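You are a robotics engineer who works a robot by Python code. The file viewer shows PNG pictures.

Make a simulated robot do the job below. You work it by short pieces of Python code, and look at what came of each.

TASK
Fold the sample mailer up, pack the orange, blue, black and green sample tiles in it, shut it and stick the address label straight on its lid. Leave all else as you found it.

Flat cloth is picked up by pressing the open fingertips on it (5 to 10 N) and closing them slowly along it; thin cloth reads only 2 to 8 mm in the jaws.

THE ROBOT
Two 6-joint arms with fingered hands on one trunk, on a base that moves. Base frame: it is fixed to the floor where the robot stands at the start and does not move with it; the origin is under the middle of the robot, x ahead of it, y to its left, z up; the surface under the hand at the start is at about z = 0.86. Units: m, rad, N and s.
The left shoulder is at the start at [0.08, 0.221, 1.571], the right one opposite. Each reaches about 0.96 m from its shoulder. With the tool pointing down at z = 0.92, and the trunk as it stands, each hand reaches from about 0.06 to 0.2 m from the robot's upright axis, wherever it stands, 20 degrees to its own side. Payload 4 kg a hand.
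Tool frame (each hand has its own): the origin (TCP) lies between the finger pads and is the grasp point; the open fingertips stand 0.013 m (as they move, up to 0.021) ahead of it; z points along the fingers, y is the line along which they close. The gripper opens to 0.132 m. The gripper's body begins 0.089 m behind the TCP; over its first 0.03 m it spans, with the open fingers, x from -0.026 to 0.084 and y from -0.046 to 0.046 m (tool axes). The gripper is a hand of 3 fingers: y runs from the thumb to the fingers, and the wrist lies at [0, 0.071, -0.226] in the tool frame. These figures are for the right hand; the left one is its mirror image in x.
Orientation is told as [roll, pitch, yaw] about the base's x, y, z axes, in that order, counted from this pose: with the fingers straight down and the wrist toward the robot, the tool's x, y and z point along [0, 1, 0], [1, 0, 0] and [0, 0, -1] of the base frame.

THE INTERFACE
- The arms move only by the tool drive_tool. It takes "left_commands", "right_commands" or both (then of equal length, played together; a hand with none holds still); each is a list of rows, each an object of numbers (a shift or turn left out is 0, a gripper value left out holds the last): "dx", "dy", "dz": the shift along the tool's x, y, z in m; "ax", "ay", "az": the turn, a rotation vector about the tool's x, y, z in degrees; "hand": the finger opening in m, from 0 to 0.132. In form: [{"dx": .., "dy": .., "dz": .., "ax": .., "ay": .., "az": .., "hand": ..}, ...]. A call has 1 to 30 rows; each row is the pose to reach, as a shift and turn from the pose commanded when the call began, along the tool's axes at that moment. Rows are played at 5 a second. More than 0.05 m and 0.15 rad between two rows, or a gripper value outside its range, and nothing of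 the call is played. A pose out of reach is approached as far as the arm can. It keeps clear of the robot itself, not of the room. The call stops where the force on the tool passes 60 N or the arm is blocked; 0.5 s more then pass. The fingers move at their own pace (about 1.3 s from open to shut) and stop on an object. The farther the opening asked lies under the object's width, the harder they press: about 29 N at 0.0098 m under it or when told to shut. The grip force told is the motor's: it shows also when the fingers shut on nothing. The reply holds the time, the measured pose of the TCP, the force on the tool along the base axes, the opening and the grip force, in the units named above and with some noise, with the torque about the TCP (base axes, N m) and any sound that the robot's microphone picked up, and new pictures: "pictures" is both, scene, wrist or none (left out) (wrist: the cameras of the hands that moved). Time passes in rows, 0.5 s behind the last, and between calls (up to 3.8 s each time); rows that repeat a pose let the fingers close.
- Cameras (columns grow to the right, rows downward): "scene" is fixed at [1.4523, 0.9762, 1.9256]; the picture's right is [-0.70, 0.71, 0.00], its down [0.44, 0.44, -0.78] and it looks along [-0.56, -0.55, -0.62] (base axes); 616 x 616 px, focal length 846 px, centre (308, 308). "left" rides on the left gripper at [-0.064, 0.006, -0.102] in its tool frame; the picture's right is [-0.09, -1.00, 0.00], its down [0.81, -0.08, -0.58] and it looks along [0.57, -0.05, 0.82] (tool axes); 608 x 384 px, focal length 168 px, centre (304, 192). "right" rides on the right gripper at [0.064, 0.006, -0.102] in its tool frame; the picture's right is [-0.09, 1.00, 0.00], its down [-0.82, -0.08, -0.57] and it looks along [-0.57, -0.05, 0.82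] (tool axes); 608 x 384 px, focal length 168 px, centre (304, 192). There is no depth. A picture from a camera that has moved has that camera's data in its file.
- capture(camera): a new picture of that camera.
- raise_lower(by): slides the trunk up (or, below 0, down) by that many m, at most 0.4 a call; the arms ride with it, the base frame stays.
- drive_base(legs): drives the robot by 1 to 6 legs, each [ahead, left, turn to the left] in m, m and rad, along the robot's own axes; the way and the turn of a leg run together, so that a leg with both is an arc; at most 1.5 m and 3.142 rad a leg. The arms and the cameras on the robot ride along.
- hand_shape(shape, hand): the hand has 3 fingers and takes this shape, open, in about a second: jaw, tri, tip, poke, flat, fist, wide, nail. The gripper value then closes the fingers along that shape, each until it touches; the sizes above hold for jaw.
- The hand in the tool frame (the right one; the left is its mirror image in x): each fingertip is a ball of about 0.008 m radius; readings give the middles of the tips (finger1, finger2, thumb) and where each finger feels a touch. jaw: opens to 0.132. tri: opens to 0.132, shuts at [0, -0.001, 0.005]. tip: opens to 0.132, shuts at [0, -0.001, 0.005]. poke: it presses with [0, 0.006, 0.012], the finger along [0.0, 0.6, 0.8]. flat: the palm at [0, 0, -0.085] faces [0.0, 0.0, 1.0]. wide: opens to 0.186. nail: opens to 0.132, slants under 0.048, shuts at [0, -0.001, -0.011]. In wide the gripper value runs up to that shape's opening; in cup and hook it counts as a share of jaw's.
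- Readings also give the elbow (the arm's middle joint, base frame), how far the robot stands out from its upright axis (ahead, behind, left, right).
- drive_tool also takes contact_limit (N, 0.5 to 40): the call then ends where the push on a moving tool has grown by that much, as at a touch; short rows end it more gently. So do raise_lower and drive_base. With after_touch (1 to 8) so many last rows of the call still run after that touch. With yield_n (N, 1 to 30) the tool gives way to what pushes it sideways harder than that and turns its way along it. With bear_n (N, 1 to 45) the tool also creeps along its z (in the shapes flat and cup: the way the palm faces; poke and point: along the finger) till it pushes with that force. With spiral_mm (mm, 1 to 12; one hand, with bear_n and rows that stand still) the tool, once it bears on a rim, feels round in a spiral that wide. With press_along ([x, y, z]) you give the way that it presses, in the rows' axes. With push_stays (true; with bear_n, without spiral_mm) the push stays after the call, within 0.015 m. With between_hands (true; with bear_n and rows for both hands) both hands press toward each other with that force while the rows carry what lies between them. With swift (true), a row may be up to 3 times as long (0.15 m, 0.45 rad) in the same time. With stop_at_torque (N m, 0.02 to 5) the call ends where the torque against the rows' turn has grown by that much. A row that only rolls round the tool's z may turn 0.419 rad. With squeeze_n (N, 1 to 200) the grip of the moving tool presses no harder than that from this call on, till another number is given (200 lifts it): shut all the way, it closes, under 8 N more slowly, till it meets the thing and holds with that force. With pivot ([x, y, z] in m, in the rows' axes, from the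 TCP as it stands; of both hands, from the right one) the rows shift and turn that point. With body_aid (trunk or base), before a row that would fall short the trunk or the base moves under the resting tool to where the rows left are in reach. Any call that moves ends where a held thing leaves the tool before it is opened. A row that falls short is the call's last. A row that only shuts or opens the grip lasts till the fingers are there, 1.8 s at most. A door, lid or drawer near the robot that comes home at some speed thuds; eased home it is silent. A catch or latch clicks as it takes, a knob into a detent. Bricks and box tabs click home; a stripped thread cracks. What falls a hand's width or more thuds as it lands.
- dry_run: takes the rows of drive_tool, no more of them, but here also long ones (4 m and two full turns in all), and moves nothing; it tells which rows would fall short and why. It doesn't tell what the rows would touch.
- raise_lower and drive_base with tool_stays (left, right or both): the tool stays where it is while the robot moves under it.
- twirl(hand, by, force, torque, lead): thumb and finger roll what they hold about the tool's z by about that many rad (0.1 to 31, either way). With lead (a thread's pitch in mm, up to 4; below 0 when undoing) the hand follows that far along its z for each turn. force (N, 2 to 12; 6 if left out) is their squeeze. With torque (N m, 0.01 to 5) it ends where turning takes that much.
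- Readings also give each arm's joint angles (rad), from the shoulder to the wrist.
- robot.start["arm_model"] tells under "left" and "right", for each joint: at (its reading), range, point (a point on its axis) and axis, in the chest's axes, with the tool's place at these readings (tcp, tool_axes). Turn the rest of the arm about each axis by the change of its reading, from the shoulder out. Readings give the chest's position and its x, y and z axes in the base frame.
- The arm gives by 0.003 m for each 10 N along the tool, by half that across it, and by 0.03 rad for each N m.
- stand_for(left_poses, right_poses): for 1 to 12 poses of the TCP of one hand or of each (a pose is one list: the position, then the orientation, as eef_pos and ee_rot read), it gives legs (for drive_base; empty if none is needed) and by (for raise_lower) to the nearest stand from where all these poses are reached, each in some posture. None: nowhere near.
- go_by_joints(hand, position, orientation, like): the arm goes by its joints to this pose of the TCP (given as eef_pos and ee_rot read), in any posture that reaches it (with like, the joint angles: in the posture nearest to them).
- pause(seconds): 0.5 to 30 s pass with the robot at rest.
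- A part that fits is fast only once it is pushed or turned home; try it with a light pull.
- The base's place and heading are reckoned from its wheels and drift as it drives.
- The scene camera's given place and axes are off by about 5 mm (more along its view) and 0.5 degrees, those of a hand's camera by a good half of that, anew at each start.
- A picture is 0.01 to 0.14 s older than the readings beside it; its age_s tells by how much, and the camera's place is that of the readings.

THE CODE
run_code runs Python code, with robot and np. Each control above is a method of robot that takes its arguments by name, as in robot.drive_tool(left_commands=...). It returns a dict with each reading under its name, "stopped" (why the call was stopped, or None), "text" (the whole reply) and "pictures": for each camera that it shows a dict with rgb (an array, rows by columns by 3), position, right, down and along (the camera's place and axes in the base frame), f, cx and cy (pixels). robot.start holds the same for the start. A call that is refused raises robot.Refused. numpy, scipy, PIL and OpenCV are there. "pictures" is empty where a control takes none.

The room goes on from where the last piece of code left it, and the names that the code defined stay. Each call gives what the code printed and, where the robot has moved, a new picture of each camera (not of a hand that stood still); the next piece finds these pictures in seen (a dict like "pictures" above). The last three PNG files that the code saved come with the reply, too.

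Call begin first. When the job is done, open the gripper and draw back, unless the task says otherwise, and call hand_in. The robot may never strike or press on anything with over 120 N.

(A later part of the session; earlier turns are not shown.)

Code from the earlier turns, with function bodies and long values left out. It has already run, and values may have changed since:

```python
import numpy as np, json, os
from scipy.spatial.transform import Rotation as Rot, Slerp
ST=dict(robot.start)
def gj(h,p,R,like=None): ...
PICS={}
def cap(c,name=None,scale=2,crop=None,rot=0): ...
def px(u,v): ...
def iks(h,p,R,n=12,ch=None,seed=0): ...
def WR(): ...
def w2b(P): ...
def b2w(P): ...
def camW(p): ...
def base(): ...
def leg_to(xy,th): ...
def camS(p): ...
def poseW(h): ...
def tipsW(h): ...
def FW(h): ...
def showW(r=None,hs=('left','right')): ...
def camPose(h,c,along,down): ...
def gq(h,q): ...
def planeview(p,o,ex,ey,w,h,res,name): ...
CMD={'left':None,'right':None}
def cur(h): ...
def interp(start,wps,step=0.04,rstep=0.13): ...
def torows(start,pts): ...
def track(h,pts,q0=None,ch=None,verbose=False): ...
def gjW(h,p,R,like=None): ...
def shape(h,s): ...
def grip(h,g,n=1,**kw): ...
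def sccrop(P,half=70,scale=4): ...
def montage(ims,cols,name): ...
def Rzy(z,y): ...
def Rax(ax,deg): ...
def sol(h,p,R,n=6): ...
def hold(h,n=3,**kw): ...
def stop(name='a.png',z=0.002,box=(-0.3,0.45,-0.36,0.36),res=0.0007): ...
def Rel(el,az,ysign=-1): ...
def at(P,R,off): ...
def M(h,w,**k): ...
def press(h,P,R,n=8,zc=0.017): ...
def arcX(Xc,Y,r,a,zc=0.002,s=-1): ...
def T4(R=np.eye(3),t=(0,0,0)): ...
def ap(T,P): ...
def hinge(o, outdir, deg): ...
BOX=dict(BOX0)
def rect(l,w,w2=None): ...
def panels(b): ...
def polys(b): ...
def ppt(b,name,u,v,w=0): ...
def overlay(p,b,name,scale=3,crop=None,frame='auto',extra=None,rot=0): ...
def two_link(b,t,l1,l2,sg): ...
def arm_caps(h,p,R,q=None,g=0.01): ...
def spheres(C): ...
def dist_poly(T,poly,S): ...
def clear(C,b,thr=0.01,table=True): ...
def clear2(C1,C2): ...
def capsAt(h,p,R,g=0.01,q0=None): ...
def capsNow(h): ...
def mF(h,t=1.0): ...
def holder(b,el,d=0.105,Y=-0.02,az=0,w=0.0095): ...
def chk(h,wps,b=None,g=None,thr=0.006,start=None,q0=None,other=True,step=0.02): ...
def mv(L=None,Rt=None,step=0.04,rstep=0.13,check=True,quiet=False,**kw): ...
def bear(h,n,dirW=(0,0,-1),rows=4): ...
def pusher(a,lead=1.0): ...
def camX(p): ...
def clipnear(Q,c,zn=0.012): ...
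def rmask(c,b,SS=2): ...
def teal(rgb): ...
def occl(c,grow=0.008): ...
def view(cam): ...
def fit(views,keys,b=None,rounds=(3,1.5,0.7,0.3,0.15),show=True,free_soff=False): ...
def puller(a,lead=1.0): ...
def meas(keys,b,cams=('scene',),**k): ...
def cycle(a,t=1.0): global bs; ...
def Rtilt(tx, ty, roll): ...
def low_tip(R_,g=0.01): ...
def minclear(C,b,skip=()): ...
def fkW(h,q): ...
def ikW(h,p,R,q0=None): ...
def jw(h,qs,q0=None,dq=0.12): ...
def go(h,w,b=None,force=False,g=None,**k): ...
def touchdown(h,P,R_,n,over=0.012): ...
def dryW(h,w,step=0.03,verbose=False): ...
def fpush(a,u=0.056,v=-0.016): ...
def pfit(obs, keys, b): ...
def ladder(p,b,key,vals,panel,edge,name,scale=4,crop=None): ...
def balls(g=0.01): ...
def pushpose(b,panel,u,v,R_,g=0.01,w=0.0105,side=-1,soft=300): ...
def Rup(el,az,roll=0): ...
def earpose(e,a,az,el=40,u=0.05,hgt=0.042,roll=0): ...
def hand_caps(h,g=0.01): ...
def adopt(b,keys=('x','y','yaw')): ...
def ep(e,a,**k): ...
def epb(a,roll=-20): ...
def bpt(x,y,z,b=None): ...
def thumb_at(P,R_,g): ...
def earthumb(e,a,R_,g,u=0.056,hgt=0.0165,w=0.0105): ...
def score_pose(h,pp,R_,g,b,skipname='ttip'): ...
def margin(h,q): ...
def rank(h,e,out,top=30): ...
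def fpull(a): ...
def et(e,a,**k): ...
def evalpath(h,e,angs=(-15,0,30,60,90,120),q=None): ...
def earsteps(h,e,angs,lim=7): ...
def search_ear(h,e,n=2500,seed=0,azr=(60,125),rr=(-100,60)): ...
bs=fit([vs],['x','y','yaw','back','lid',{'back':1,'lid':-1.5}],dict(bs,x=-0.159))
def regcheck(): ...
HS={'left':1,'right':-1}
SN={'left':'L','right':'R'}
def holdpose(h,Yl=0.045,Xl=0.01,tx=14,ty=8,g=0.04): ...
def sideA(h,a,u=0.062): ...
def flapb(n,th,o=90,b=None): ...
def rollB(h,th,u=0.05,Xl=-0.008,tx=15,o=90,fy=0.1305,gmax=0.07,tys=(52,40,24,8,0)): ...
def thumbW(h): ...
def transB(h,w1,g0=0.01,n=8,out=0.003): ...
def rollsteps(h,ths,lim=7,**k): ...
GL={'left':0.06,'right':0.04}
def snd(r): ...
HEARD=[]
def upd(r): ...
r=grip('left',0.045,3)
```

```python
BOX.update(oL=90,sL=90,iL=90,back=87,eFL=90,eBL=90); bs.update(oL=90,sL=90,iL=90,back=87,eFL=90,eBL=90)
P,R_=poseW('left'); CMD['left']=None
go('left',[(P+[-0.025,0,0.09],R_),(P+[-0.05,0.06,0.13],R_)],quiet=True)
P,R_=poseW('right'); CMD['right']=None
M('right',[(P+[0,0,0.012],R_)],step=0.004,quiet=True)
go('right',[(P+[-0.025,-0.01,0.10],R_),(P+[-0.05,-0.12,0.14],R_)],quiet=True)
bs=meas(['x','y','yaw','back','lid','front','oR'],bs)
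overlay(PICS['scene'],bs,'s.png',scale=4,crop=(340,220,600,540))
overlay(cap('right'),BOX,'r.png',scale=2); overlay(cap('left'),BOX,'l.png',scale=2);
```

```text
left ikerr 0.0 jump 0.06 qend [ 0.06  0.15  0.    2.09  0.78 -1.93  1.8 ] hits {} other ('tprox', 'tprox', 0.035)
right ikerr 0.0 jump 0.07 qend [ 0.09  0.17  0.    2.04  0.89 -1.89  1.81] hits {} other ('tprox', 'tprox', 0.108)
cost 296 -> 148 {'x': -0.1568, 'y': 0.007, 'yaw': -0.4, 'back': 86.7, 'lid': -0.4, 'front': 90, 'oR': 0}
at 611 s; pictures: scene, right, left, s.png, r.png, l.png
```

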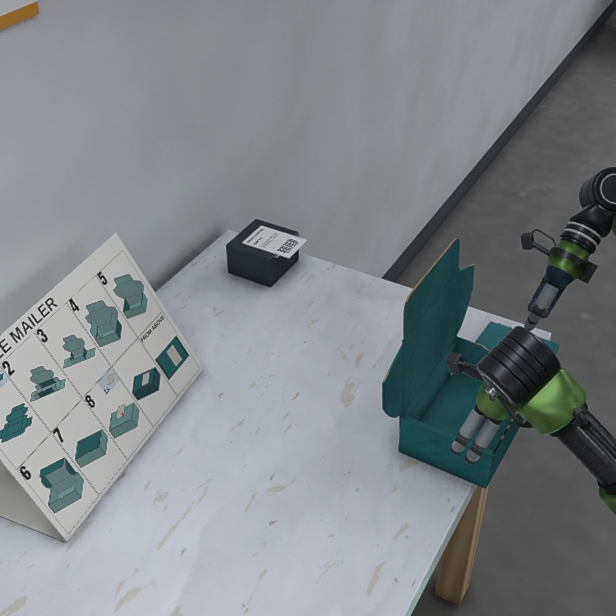

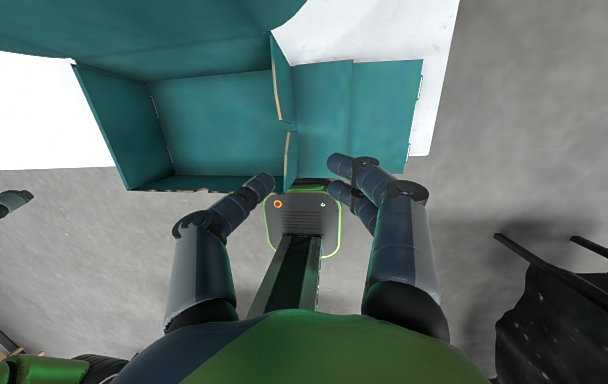

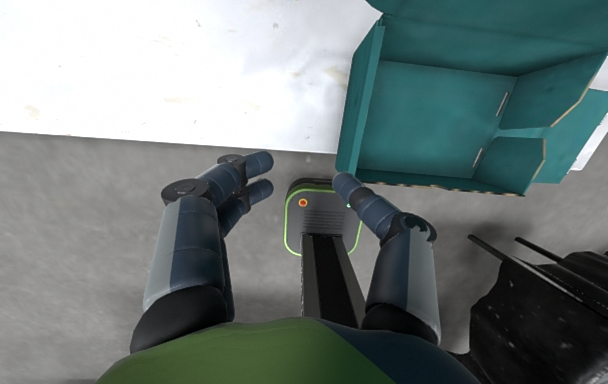

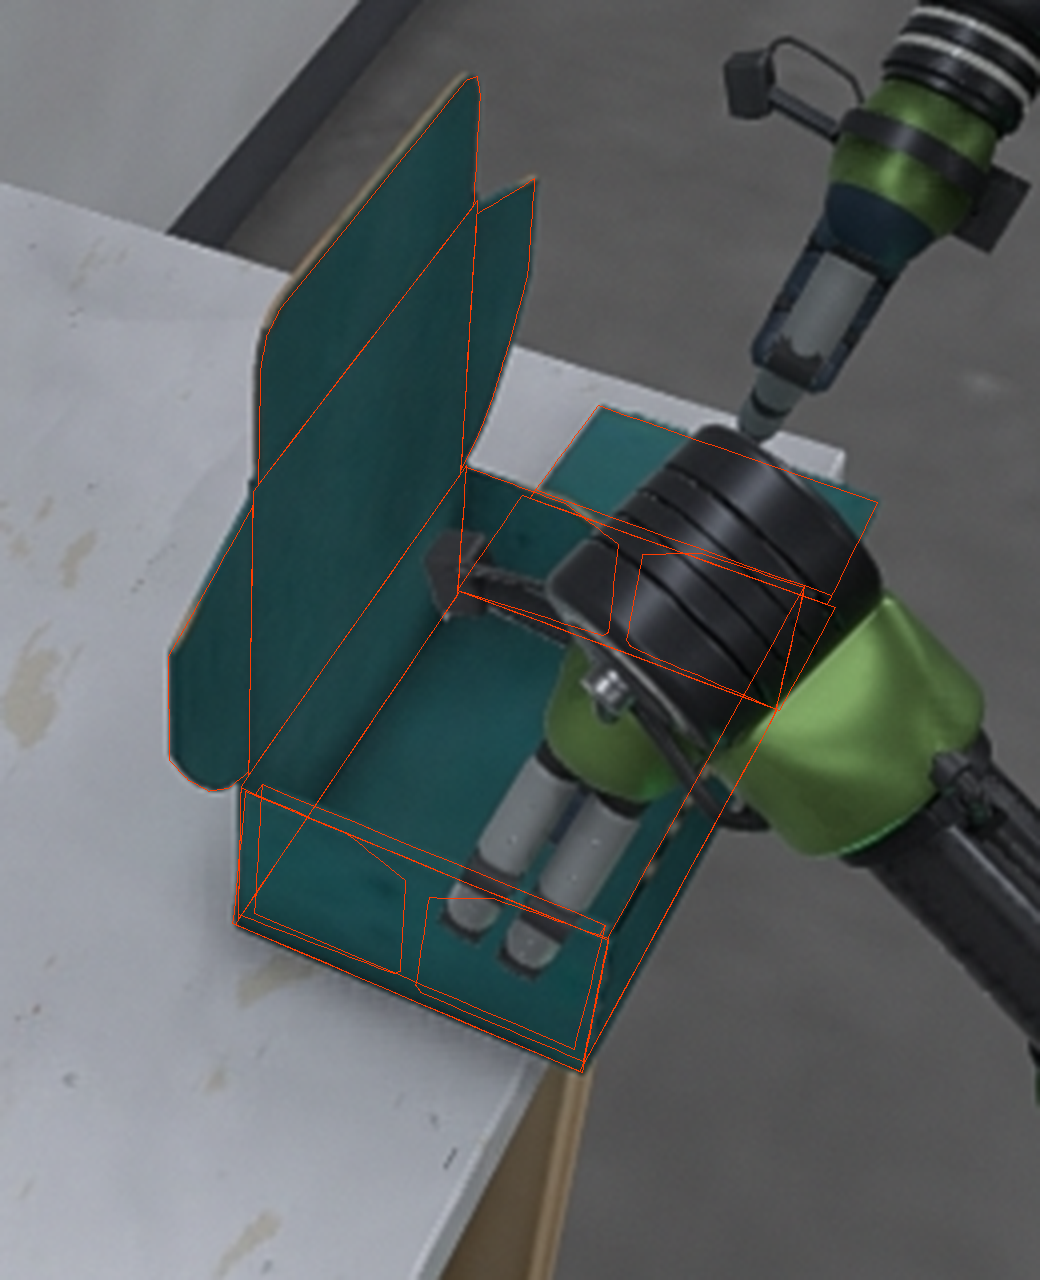

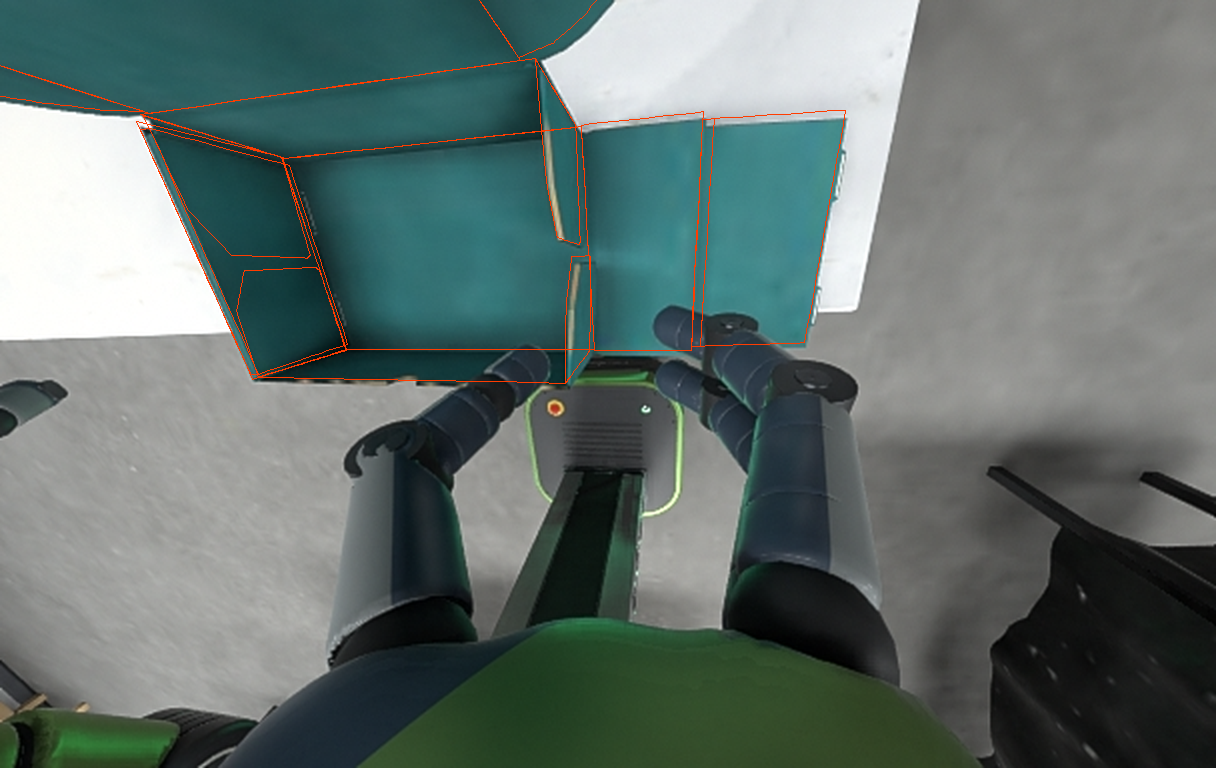

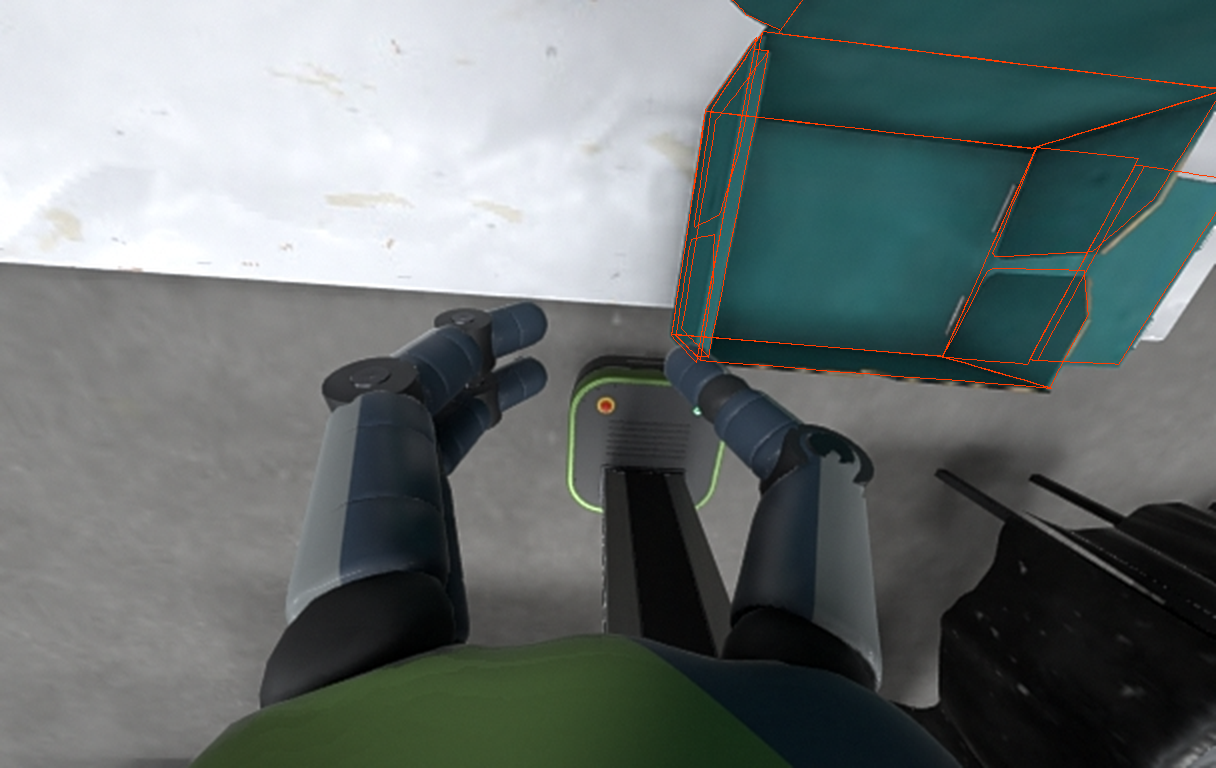

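```python
BOX.update(x=-0.163,y=0.011,yaw=0.0,back=86.7)
def sideA(h,a,u=0.062):
    s_=HS[h]; n=SN[h]; R_=Rel(np.interp(a,[0,90],[24,30]),-s_*np.interp(a,[0,20,55,90],[15,25,48,52])+BOX['yaw'],s_)
    xl=np.interp(a,[25,55],[-0.065,-0.05]); b=dict(BOX,**{'o'+n:a})
    return pushpose(b,'o'+n,u,-s_*xl,R_,soft=200)
q=None
for a in (-15,0,10,20,30,45,60,75,90):
    P,R_=sideA('right',a); C,q,e=capsAt('right',P,R_,0.01,q); print(a,P.round(3),round(e,4),q.round(2),clear(C,dict(BOX,oR=max(a,0)),0.006))
P,R_=holdpose('left',Yl=0.035)
grip('left',0.04)
go('left',[(P+[-0.02,0,0.11],R_),(P+[0,0,0.02],R_)],quiet=True)
touchdown('left',P,R_,25);
```

```text
-15 [-0.24  -0.155 -0.034] 0.0 [ 0.29 -0.31  0.    1.59  1.33 -1.21  0.08] {}
0 [-0.239 -0.162 -0.018] 0.0 [ 0.32 -0.32  0.    1.65  1.31 -1.25  0.12] {'oR': ('fmid', -0.007), 'sR': ('fmid', -0.005), 'iR': ('fmid', -0.004)}
10 [-0.238 -0.167 -0.006] 0.0 [ 0.38 -0.29  0.    1.66  1.27 -1.4   0.14] {'oR': ('ftip', -0.002), 'sR': ('fmid', -0.005), 'iR': ('fmid', -0.005)}
20 [-0.236 -0.17   0.007] 0.0 [ 0.41 -0.24  0.    1.68  1.24 -1.54  0.16] {'oR': ('ftip', 0.0), 'sR': ('ftip', -0.0), 'iR': ('fmid', -0.003)}
30 [-0.23  -0.171  0.02 ] 0.0 [ 0.43 -0.18  0.    1.66  1.21 -1.68  0.17] {'oR': ('ttip', -0.002), 'sR': ('ftip', 0.002), 'iR': ('fprox', 0.002)}
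45 [-0.218 -0.168  0.036] 0.0 [ 0.43 -0.06  0.    1.61  1.19 -1.86  0.18] {'oR': ('tmid', -0.004), 'sR': ('ftip', 0.005)}
60 [-0.21  -0.158  0.049] 0.0 [ 0.39  0.02  0.    1.57  1.18 -1.96  0.19] {'oR': ('tmid', -0.002), 'sR': ('tmid', 0.002)}
75 [-0.208 -0.145  0.059] 0.0 [ 0.35  0.03  0.    1.6   1.18 -1.97  0.24] {'oR': ('tmid', 0.001), 'sR': ('tmid', 0.003)}
90 [-0.207 -0.129  0.065] 0.0 [ 0.31  0.03  0.    1.62  1.18 -1.97  0.27] {'eFR': ('ttip', 0.002), 'oR': ('ttip', 0.001), 'sR': ('tmid', 0.005)}
left ikerr 0.0 jump 0.06 qend [-0.2   0.22  0.    1.6   0.78 -1.45  1.7 ] hits {} other ('tprox', 'tprox', 0.08)
stop: stopped in row 5 (left hand): the force on the tool changed by as much [(array([-0.1543,  0.0478,  0.0247]), array([-0.7,  0.1,  0.8]))]
left pW [-0.1543  0.0491  0.0218] y [ 0.03  0.99 -0.12] z [ 0.24 -0.12 -0.96] F [-2.3  6.3 24. ] gap 0.0402 gf 0.0 q [-0.2   0.21  0.    1.56  0.77 -1.4   1.66]
at 618 s; pictures: scene, left
```

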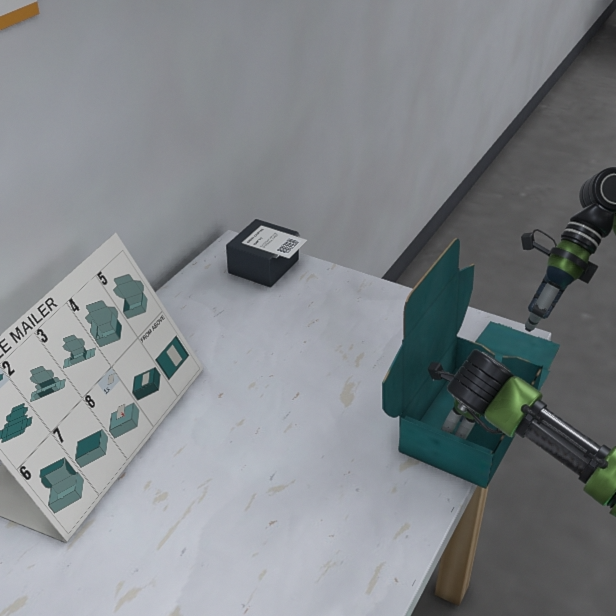

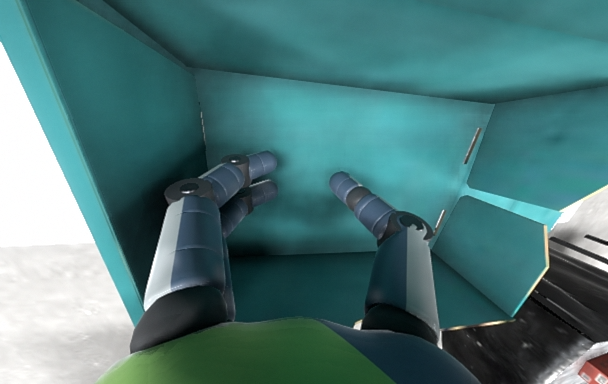

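```python
grip('right',0.01)
R0=Rel(24,0,-1)
P,R_=poseW('right')
wp=[(np.array([-0.26,-0.17,0.13]),Rel(50,0,-1)),(np.array([-0.29,-0.17,0.05]),Rel(28,0,-1)),(np.array([-0.29,-0.165,-0.032]),R0),(np.array([-0.241,-0.162,-0.032]),Rel(24,6,-1))]
go('right',wp[:3],quiet=True)
go('right',wp[3:],step=0.01,contact_limit=3,quiet=True)
print(FW('right').round(1))
overlay(cap('right'),BOX,'r.png',scale=2);
```

```text
right ikerr 0.0518 jump 1.92 qend [ 0.17 -0.51  0.    1.72  1.46 -0.84  0.08] hits {} other ('tmid', 'flange', 0.01)
Traceback (most recent call last):
  File "code111", line 5, in <module>
    go('right',wp[:3],quiet=True)
    ~~^^^^^^^^^^^^^^^^^^^^^^^^^^^
  File "code56", line 18, in go
    raise RuntimeError('chk')
RuntimeError: chk
at 620 s; pictures: scene, right
```

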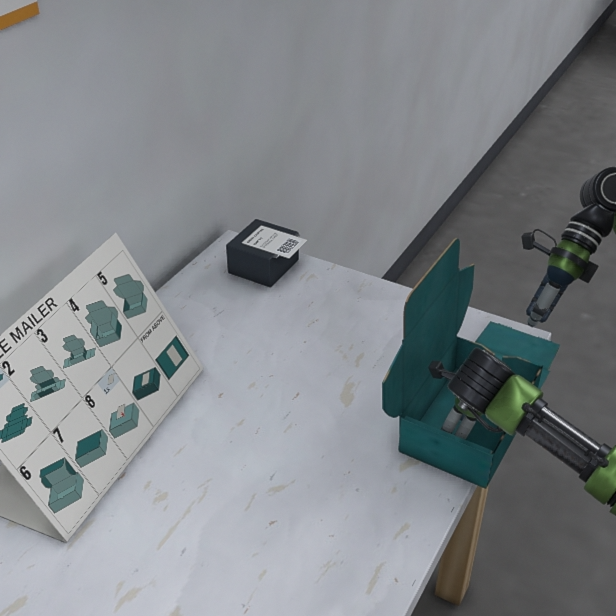

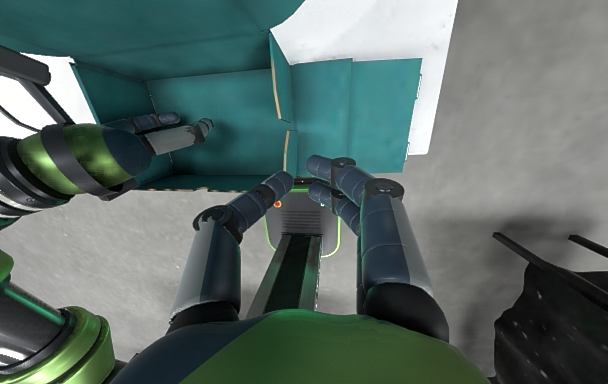

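```python
print(poseW('right')[0].round(3))
for wp in ([(np.array([-0.23,-0.19,0.09]),Rel(70,0,-1)),(np.array([-0.27,-0.19,0.03]),Rel(50,0,-1)),(np.array([-0.28,-0.175,-0.01]),Rel(35,0,-1)),(np.array([-0.275,-0.165,-0.032]),R0)],):
    pts=interp(cur('right'),wp,0.03,0.15); track('right',pts,verbose=True); chk('right',wp)
    print(dryW(Rt=wp) if False else '')
```

```text
[-0.202 -0.145  0.152]
[-0.205 -0.149  0.147] [-0.56  0.08  0.    1.9  -0.98 -1.35  3.  ] 0.0442
[-0.207 -0.153  0.142] [-0.55  0.01  0.    1.94 -0.91 -1.27  3.  ] 0.0238
[-0.209 -0.157  0.136] [-0.54 -0.05  0.    1.98 -0.86 -1.18  3.  ] 0.0029
[-0.211 -0.16   0.131] [-0.49 -0.1   0.    2.05 -0.69 -1.11  2.86] 0.0
[-0.214 -0.164  0.126] [-0.42 -0.15  0.    2.12 -0.48 -1.07  2.67] 0.0
[-0.216 -0.168  0.121] [-0.34 -0.18  0.    2.16 -0.25 -1.07  2.46] 0.0
[-0.218 -0.171  0.116] [-0.25 -0.19  0.    2.19 -0.01 -1.1   2.24] 0.0
[-0.221 -0.175  0.111] [-0.15 -0.19  0.    2.2   0.21 -1.19  2.04] 0.0
[-0.223 -0.179  0.105] [-0.06 -0.17  0.    2.19  0.39 -1.31  1.87] 0.0
[-0.225 -0.183  0.1  ] [ 0.03 -0.14  0.    2.17  0.54 -1.45  1.74] 0.0
[-0.228 -0.186  0.095] [ 0.1  -0.09  0.    2.12  0.65 -1.59  1.63] 0.0
[-0.23 -0.19  0.09] [ 0.16 -0.04  0.    2.06  0.75 -1.74  1.55] 0.0
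[-0.243 -0.19   0.07 ] [ 0.17 -0.16  0.    2.09  0.76 -1.59  1.4 ] 0.0
[-0.257 -0.19   0.05 ] [ 0.19 -0.28  0.    2.1   0.79 -1.44  1.23] 0.0
[-0.27 -0.19  0.03] [ 0.22 -0.38  0.    2.07  0.86 -1.29  1.03] 0.0
[-0.275 -0.182  0.01 ] [ 0.21 -0.45  0.    2.    0.96 -1.11  0.81] 0.0
[-0.28  -0.175 -0.01 ] [ 0.19 -0.49  0.    1.89  1.13 -0.96  0.54] 0.0
[-0.278 -0.17  -0.021] [ 0.18 -0.49  0.    1.8   1.27 -0.88  0.34] 0.0
[-0.275 -0.165 -0.032] [ 0.15 -0.48  0.    1.7   1.45 -0.83  0.1 ] 0.0
right ikerr 0.0509 jump 1.91 qend [ 0.15 -0.48  0.    1.7   1.45 -0.83  0.1 ] hits {} other ('tmid', 'flange', 0.007)

at 620 s; pictures: none, as the robot has not moved
```

```python
import types
used={}
for n_,f_ in list(globals().items()):
    if isinstance(f_,types.FunctionType) and f_.__globals__ is globals():
        names=set(f_.__code__.co_names)
        for c_ in f_.__code__.co_consts:
            if isinstance(c_,types.CodeType): names|=set(c_.co_names)
        for k_ in names:
            if k_ in globals() and not isinstance(globals()[k_],(types.FunctionType,types.ModuleType,type)): used.setdefault(k_,[]).append(n_)
print({k:v[:6] for k,v in used.items()})
```

```text
{'R0': ['rpy2R', 'R2rpy'], 'HEARD': ['upd'], 'ST': ['upd', 'pose', 'show', 'chest', 'ik', 'iks'], 'robot': ['dry', 'gj', 'cap', 'gq', 'mv', '_gjW'], 'AM': ['fk', 'ik', 'iks', 'margin'], 'IDX': ['ik'], 'PICS': ['cap'], 'W': ['WR', 'w2b', 'b2w'], 'WS': ['camS'], 'CMD': ['gjW', 'cur', 'mv', 'hold'], 'LAST': ['mv', 'grip', 'hold'], 'c_': ['polys'], 'SOFF': ['overlay', 'camX'], 'roll': ['dist_poly'], 'FL2': ['holder'], 'TH_': ['pusher'], 'BOX': ['pusher', 'chk', 'fit', 'puller', 'fpush', 'earpose'], 'SC': ['fit'], 'GP': ['puller'], 'bs': ['cycle'], 'bl': ['cycle'], 'KB': ['cycle'], 'R1': ['fpush'], 'F1': ['fpush'],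 'EV': ['earpose', 'earthumb'], 'AZ': ['ep'], 'Rq': ['fpull'], 'GE': ['et', 'evalpath'], 'EO': ['et'], 'HS': ['holdpose', 'sideA', 'rollB', 'transB'], 'SN': ['sideA', 'rollB'], 'GL': ['rollsteps']}
at 620 s; pictures: none, as the robot has not moved
```

```python
_RREF=np.array([[0,1,0],[1,0,0],[0,0,-1.0]]).T
def rpy2R(r): return Rot.from_euler('xyz',r).as_matrix()@_RREF
def R2rpy(R): return Rot.from_matrix(R@_RREF.T).as_euler('xyz')
R0=_RREF
CMD['right']=None
print(poseW('right'),poseW('left'))
Ra=Rel(24,0,-1)
wp=[(np.array([-0.23,-0.19,0.09]),Rel(70,0,-1)),(np.array([-0.27,-0.19,0.03]),Rel(50,0,-1)),(np.array([-0.285,-0.175,-0.01]),Rel(35,0,-1)),(np.array([-0.275,-0.165,-0.032]),Ra)]
go('right',wp,quiet=True)
go('right',[(np.array([-0.242,-0.162,-0.032]),Rel(24,6,-1))],step=0.01,contact_limit=3,quiet=True)
print(FW('right').round(1))
overlay(cap('right'),BOX,'r.png',scale=2);
```

```text
(array([-0.20224249, -0.14540264,  0.1519    ]), array([[ 0.96982838,  0.04749182,  0.23911803],
       [ 0.01440941, -0.99029363,  0.13824218],
       [ 0.24336243, -0.13062564, -0.9610992 ]])) (array([-0.15415016,  0.04732008,  0.0231    ]), array([[-0.97101212,  0.02450376,  0.23777097],
       [-0.00389561,  0.99297725, -0.11824133],
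       [-0.23899852, -0.11574003, -0.96409748]]))
right ikerr 0.0 jump 0.23 qend [ 0.15 -0.48  0.    1.7   1.45 -0.83  0.1 ] hits {} other ('tprox', 'palm', 0.123)
right ikerr 0.0 jump 0.08 qend [ 0.21 -0.37  0.    1.63  1.38 -0.98  0.12] hits {} other ('tprox', 'tprox', 0.167)
[-0.2  1.2 -0.4]
at 625 s; pictures: scene, right, r.png
```

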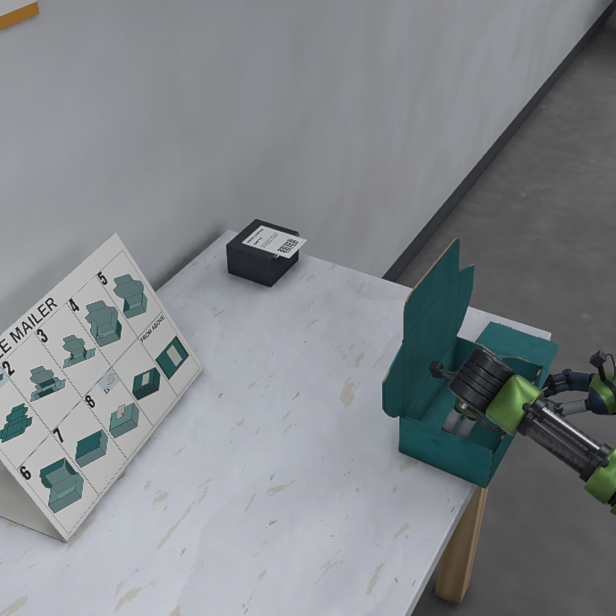

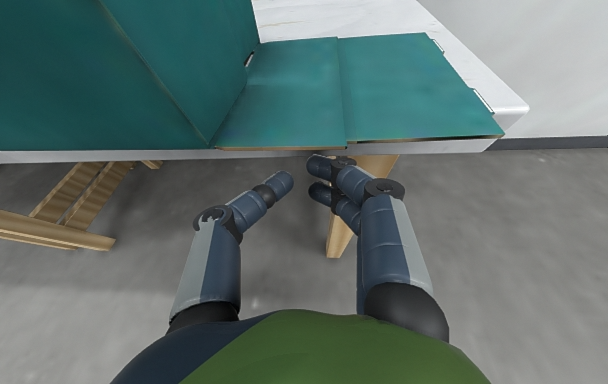

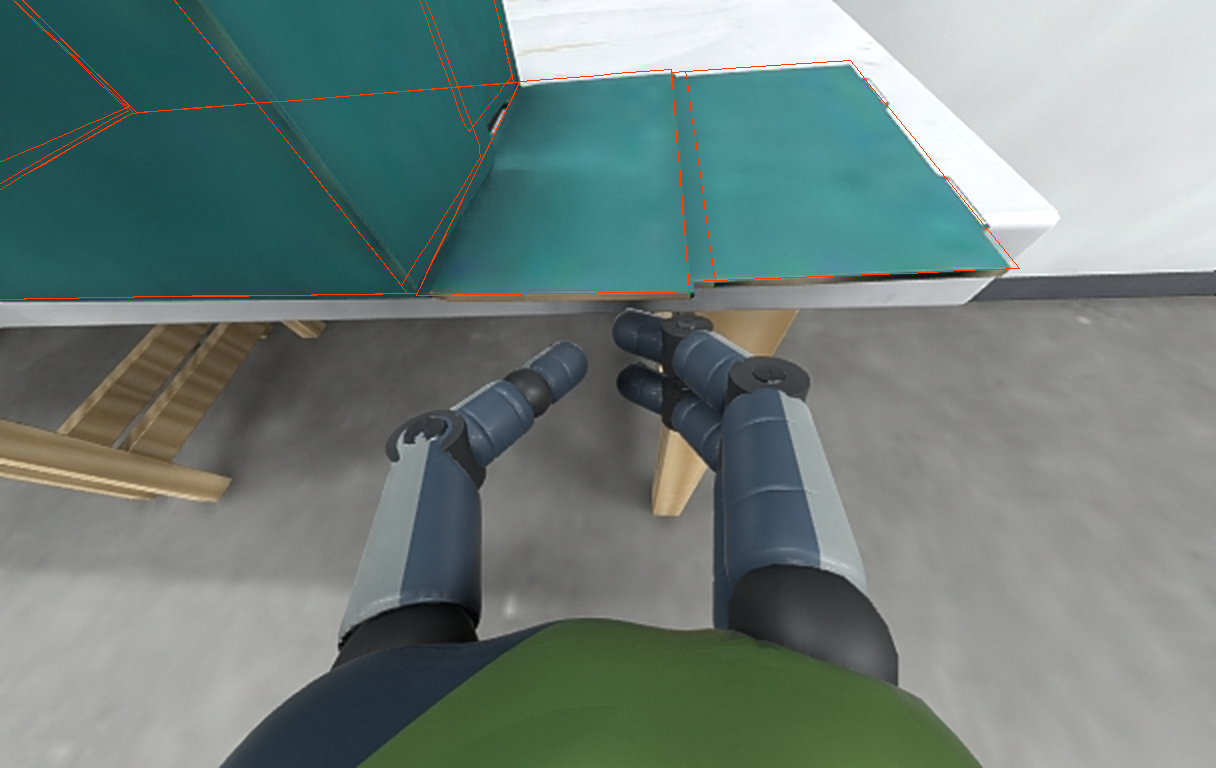

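```python
for a in (0,10,20,32,45):
    P,R_=sideA('right',a); P=P+[0.002,0,0]*np.array(a<25)
    mv(Rt=[(P,R_)],step=0.005,rstep=0.06,quiet=True); F=mF('right',0.5); print(a,F,FW('left').round(1))
    if np.linalg.norm(F[0])>8: break
overlay(cap('right'),dict(BOX,oR=a),'r.png',scale=2);
```

```text
0 (array([-0.6 ,  0.26, -0.86]), [[0.0189, 0.0342, -0.0172], None, None]) [-3.1  0.2 26.1]
10 (array([-1.13, -0.31, -1.29]), [[0.0187, 0.033, -0.0209], None, None]) [-1.4 -0.2 25.4]
20 (array([-0.9 , -0.26, -1.51]), [[0.0189, 0.0345, -0.0285], None, [0.0082, -0.0188, 0.0]]) [-2.4 -0.6 25.6]
32 (array([-1.11,  0.04, -3.36]), [None, None, [0.0078, -0.0195, -0.0002]]) [-2.3 -0.5 23.9]
45 (array([-1.78, -1.29, -2.06]), [None, None, [0.0076, -0.0253, -0.0033]]) [-0.5  0.2 23.7]
at 633 s; pictures: scene, right, r.png
```

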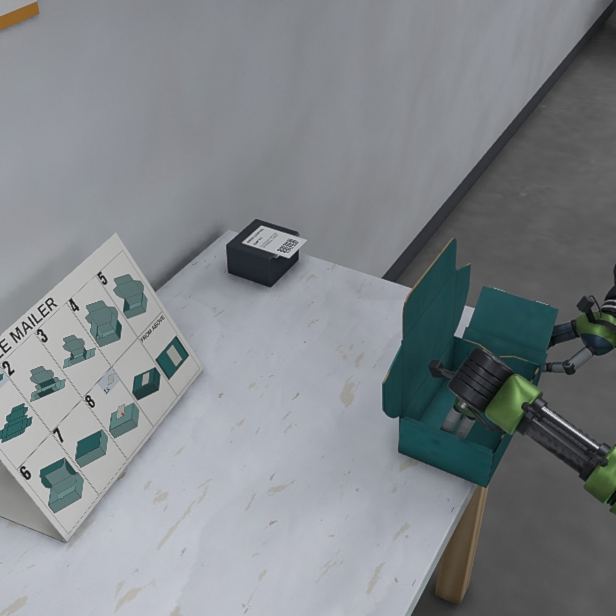

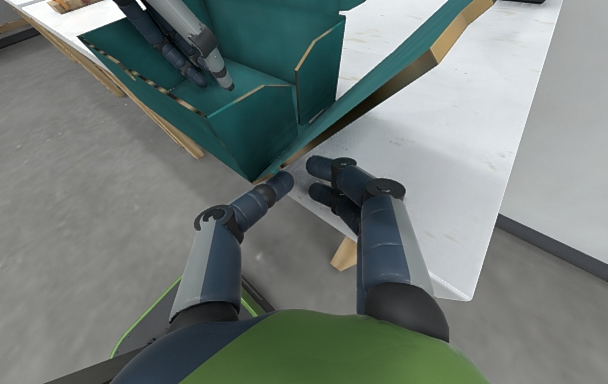

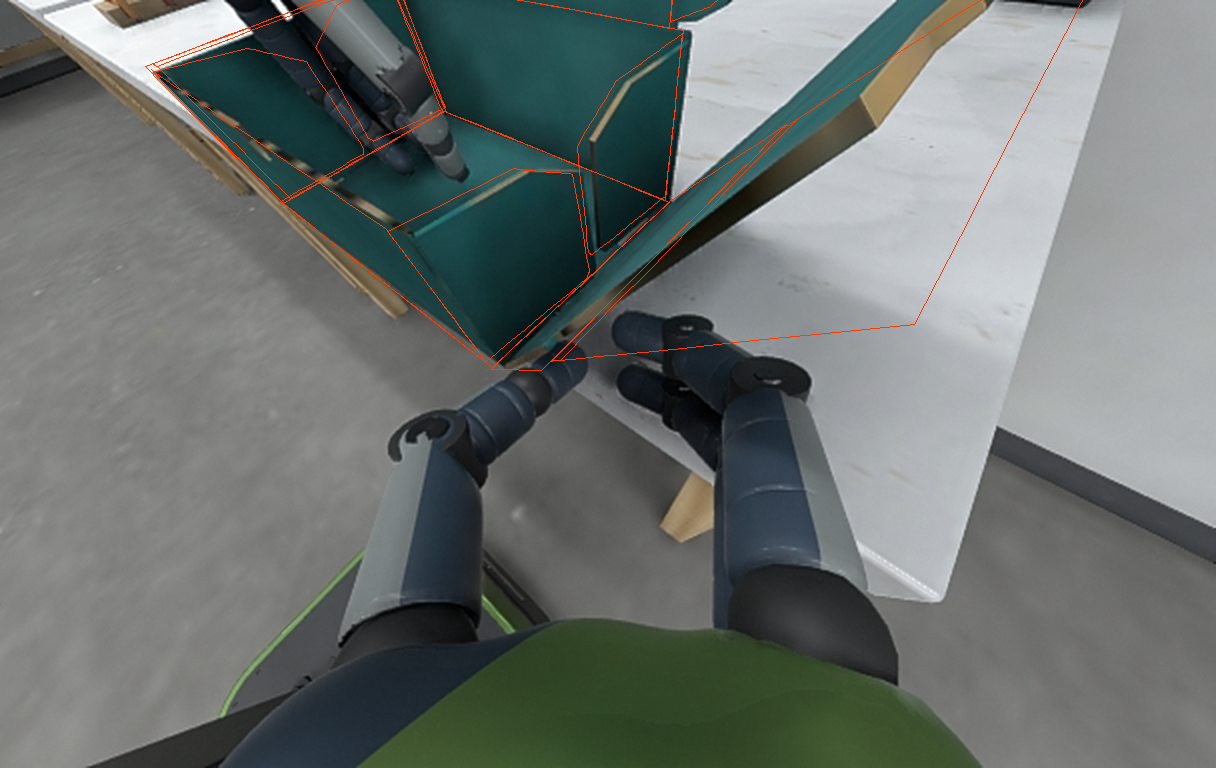

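```python
for a in (60,72,80,85,88,91):
    mv(Rt=[sideA('right',a)],step=0.005,rstep=0.06,quiet=True); F=mF('right',0.5); print(a,F,FW('left').round(1))
    if np.linalg.norm(F[0])>4.2 and a>75: break
BOX['oR']=90
overlay(cap('left'),BOX,'l.png',scale=2);
q=None
for th in (0,45,90,135,180):
    w,b,Cl=rollB('right',th); C,q,e=capsAt('right',w[0],w[1],w[2],q)
    print(th,Cl.round(3),'g',round(w[2],3),'e',round(e,4),q.round(2),clear(C,b,0.008),clear2(C,capsNow('left')),clear(capsNow('left'),b,0.02))
```

```text
60 (array([-0.6 , -2.01, -1.09]), [None, None, [0.0073, -0.0301, -0.0083]]) [-1.1  0.9 24. ]
72 (array([ 0.12, -1.8 , -0.72]), [None, None, [0.0048, -0.0204, 0.0097]]) [-1.9  1.5 26.5]
80 (array([-0.36, -1.69, -0.14]), [None, None, [0.0049, -0.022, 0.0089]]) [-1.9  1.1 23.2]
85 (array([-0.03, -2.21, -0.82]), [None, None, [0.0045, -0.0198, 0.0095]]) [-1.4  0.6 24.2]
88 (array([-1.16, -6.82, -1.3 ]), [None, None, [0.0049, -0.0166, 0.0105]]) [-2.   1.6 24.5]
0 [-0.008 -0.129  0.136] g 0.06 e 0.0 [ 0.33  0.3   0.    1.3   1.61 -1.89  1.36] {'iR': ('ttip', 0.001)} ('ttip', 'tprox', 0.114) {'base': ('ftip', 0.001), 'eFL': ('fprox', 0.019), 'eBL': ('fprox', 0.019), 'lid': ('cam', 0.017), 'sL': ('fprox', 0.018), 'iL': ('fprox', 0.015), 'table': ('ftip', 0.004)}
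45 [-0.008 -0.087  0.129] g 0.06 e 0.0 [ 0.22  0.23  0.    1.53  1.43 -1.75  1.46] {'iR': ('ttip', 0.001)} ('ttip', 'tprox', 0.074) {'base': ('ftip', 0.001), 'eFL': ('fprox', 0.019), 'eBL': ('fprox', 0.019), 'lid': ('cam', 0.017), 'sL': ('fprox', 0.018), 'iL': ('fprox', 0.015), 'table': ('ftip', 0.004)}
90 [-0.008 -0.063  0.094] g 0.057 e 0.0 [ 0.08  0.17  0.    1.67  1.13 -1.63  1.55] {'eFR': ('ftip', 0.001), 'eBR': ('ftip', 0.006), 'oR': ('ftip', 0.002), 'sR': ('ftip', 0.007), 'iR': ('ttip', 0.001)} ('ttip', 'tprox', 0.036) {'base': ('ftip', 0.001), 'eFL': ('fprox', 0.019), 'eBL': ('fprox', 0.019), 'lid': ('cam', 0.017), 'sL': ('fprox', 0.018), 'iL': ('fprox', 0.015), 'iR': ('tprox', 0.016), 'table': ('ftip', 0.004)}
135 [-0.008 -0.069  0.053] g 0.045 e 0.0 [-0.04  0.14  0.    1.72  0.82 -1.55  1.63] {'eFR': ('ftip', 0.001), 'eBR': ('ftip', 0.007), 'oR': ('ftip', 0.002), 'iR': ('ttip', 0.001)} ('tmid', 'tprox', 0.03) {'base': ('ftip', 0.001), 'eFL': ('fprox', 0.019), 'eBL': ('fprox', 0.019), 'lid': ('cam', 0.017), 'sL': ('fprox', 0.018), 'iL': ('fprox', 0.015), 'table': ('ftip', 0.004)}
180 [-0.008 -0.101  0.03 ] g 0.013 e 0.0 [-0.07  0.13  0.    1.72  0.67 -1.53  1.65] {'eFR': ('ftip', 0.002), 'eBR': ('ftip', 0.007), 'oR': ('ftip', 0.002), 'iR': ('ttip', 0.001)} ('tprox', 'tprox', 0.038) {'base': ('ftip', 0.001), 'eFL': ('fprox', 0.019), 'eBL': ('fprox', 0.019), 'lid': ('cam', 0.017), 'sL': ('fprox', 0.018), 'iL': ('fprox', 0.015), 'table': ('ftip', 0.004)}
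at 641 s; pictures: scene, right, l.png
```

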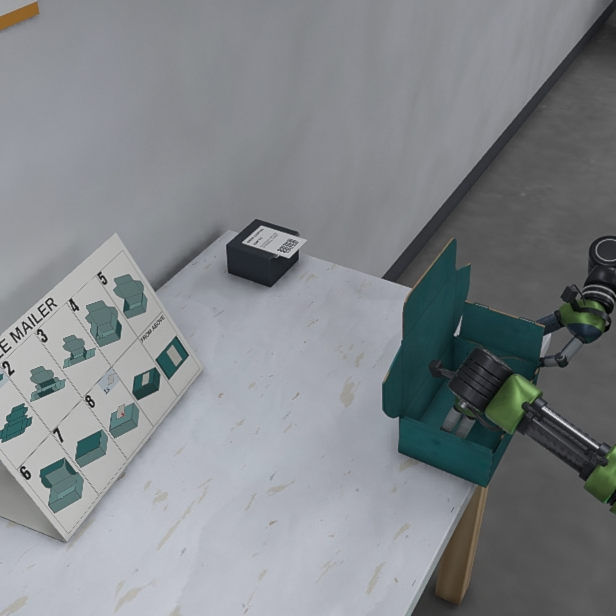

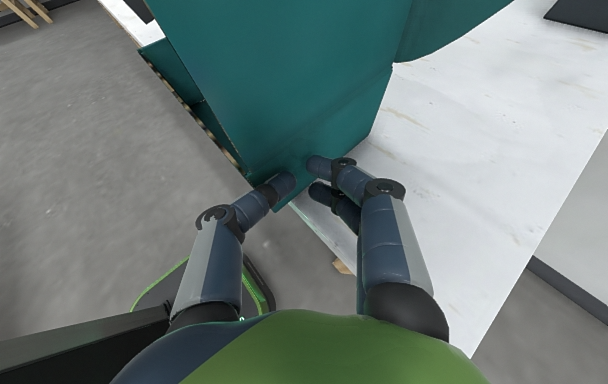

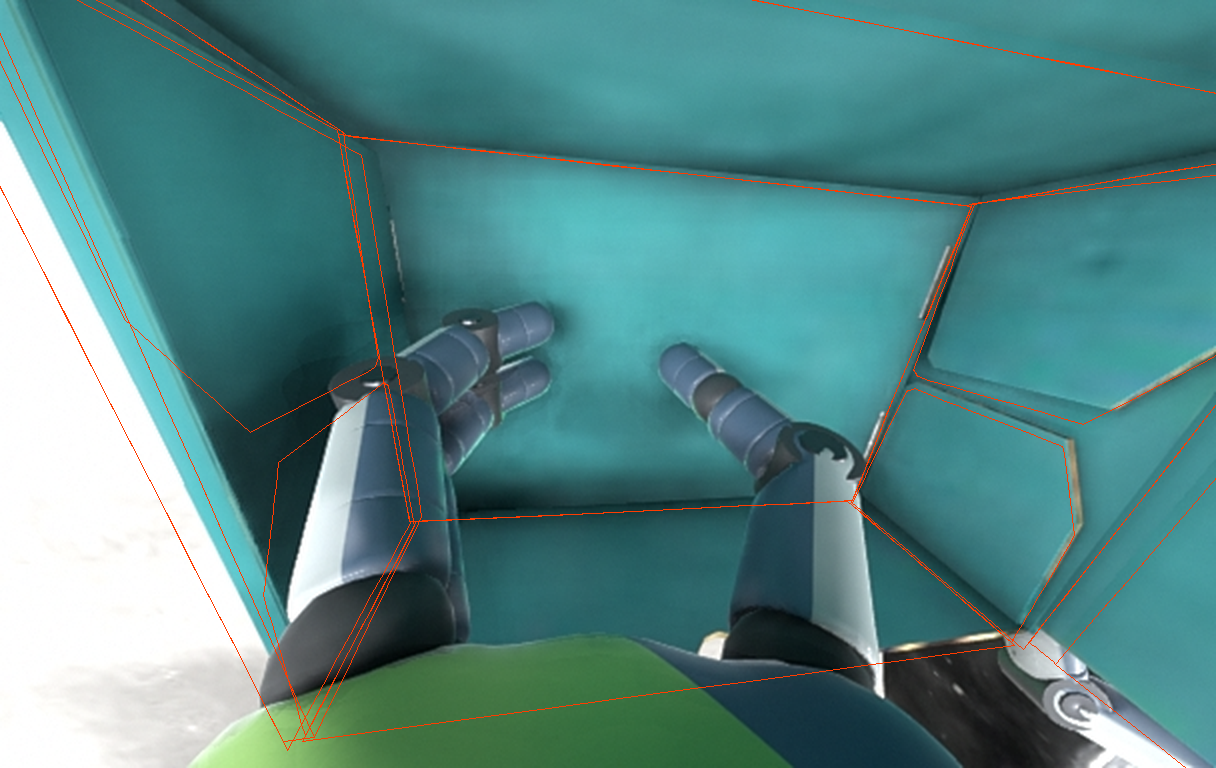

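```python
BOX.update(y=0.0085,eFR=90,eBR=90)
w0,b0,_=rollB('right',0)
T_=transB('right',w0)
chk('right',T_,b0)
mv(Rt=T_,step=0.008,rstep=0.08,quiet=True); print(mF('right',0.5),FW('left').round(1))
GL['right']=0.06
th=rollsteps('right',(15,30,45,60,72,84,95,105))
overlay(cap('left'),flapb('R',th),'l.png',scale=2); overlay(cap('right'),flapb('R',th),'r.png',scale=2);
```

```text
right ikerr 0.0 jump 0.09 qend [ 0.34  0.31  0.    1.3   1.61 -1.9   1.36] hits {'eFR': ('ttip', 0.003, '1/16'), 'oR': ('ttip', 0.0, '1/16'), 'sR': ('ttip', 0.002, '3/16'), 'iR': ('ttip', 0.001, '15/16')} other ('ttip', 'tprox', 0.108)
(array([-0.15, -0.08,  0.38]), [None, None, [-0.005, -0.0424, 0.0141]]) [-0.8  2.9 25.1]
15 g 0.06 0.0596 (array([ 0.  , -1.77, -0.2 ]), [None, None, [-0.0043, -0.0422, 0.0141]]) other [-2.6  3.5 24.8] []
30 g 0.06 0.06 (array([ 0.94, -1.73,  0.63]), [None, None, [-0.0052, -0.0423, 0.0143]]) other [-1.8  4.4 25. ] []
45 g 0.06 0.0602 (array([ 0.6 , -2.19,  1.02]), [None, None, [-0.0048, -0.0431, 0.0141]]) other [-1.8  3.9 26.4] []
60 g 0.06 0.0604 (array([-0.23, -1.72,  1.  ]), [None, None, [-0.0048, -0.0431, 0.0143]]) other [-1.5  3.3 25.5] []
72 g 0.06 0.06 (array([ 0.21, -1.01,  1.27]), [None, None, [-0.005, -0.0428, 0.0139]]) other [-1.6  3.6 23.7] []
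84 g 0.06 0.0604 (array([ 0.59, -1.05,  1.73]), [None, None, [-0.0051, -0.0428, 0.0137]]) other [-1.5  3.3 25. ] []
95 g 0.06 0.0601 (array([-0.47, -0.45,  1.9 ]), [None, None, [-0.005, -0.0413, 0.0141]]) other [-1.2  3.3 24.1] []
105 g 0.056 0.0585 (array([-0.15, -0.14,  1.37]), [None, None, [-0.002, -0.0376, 0.0121]]) other [-1.2  2.4 24.5] []
at 658 s; pictures: scene, right, l.png, r.png
```

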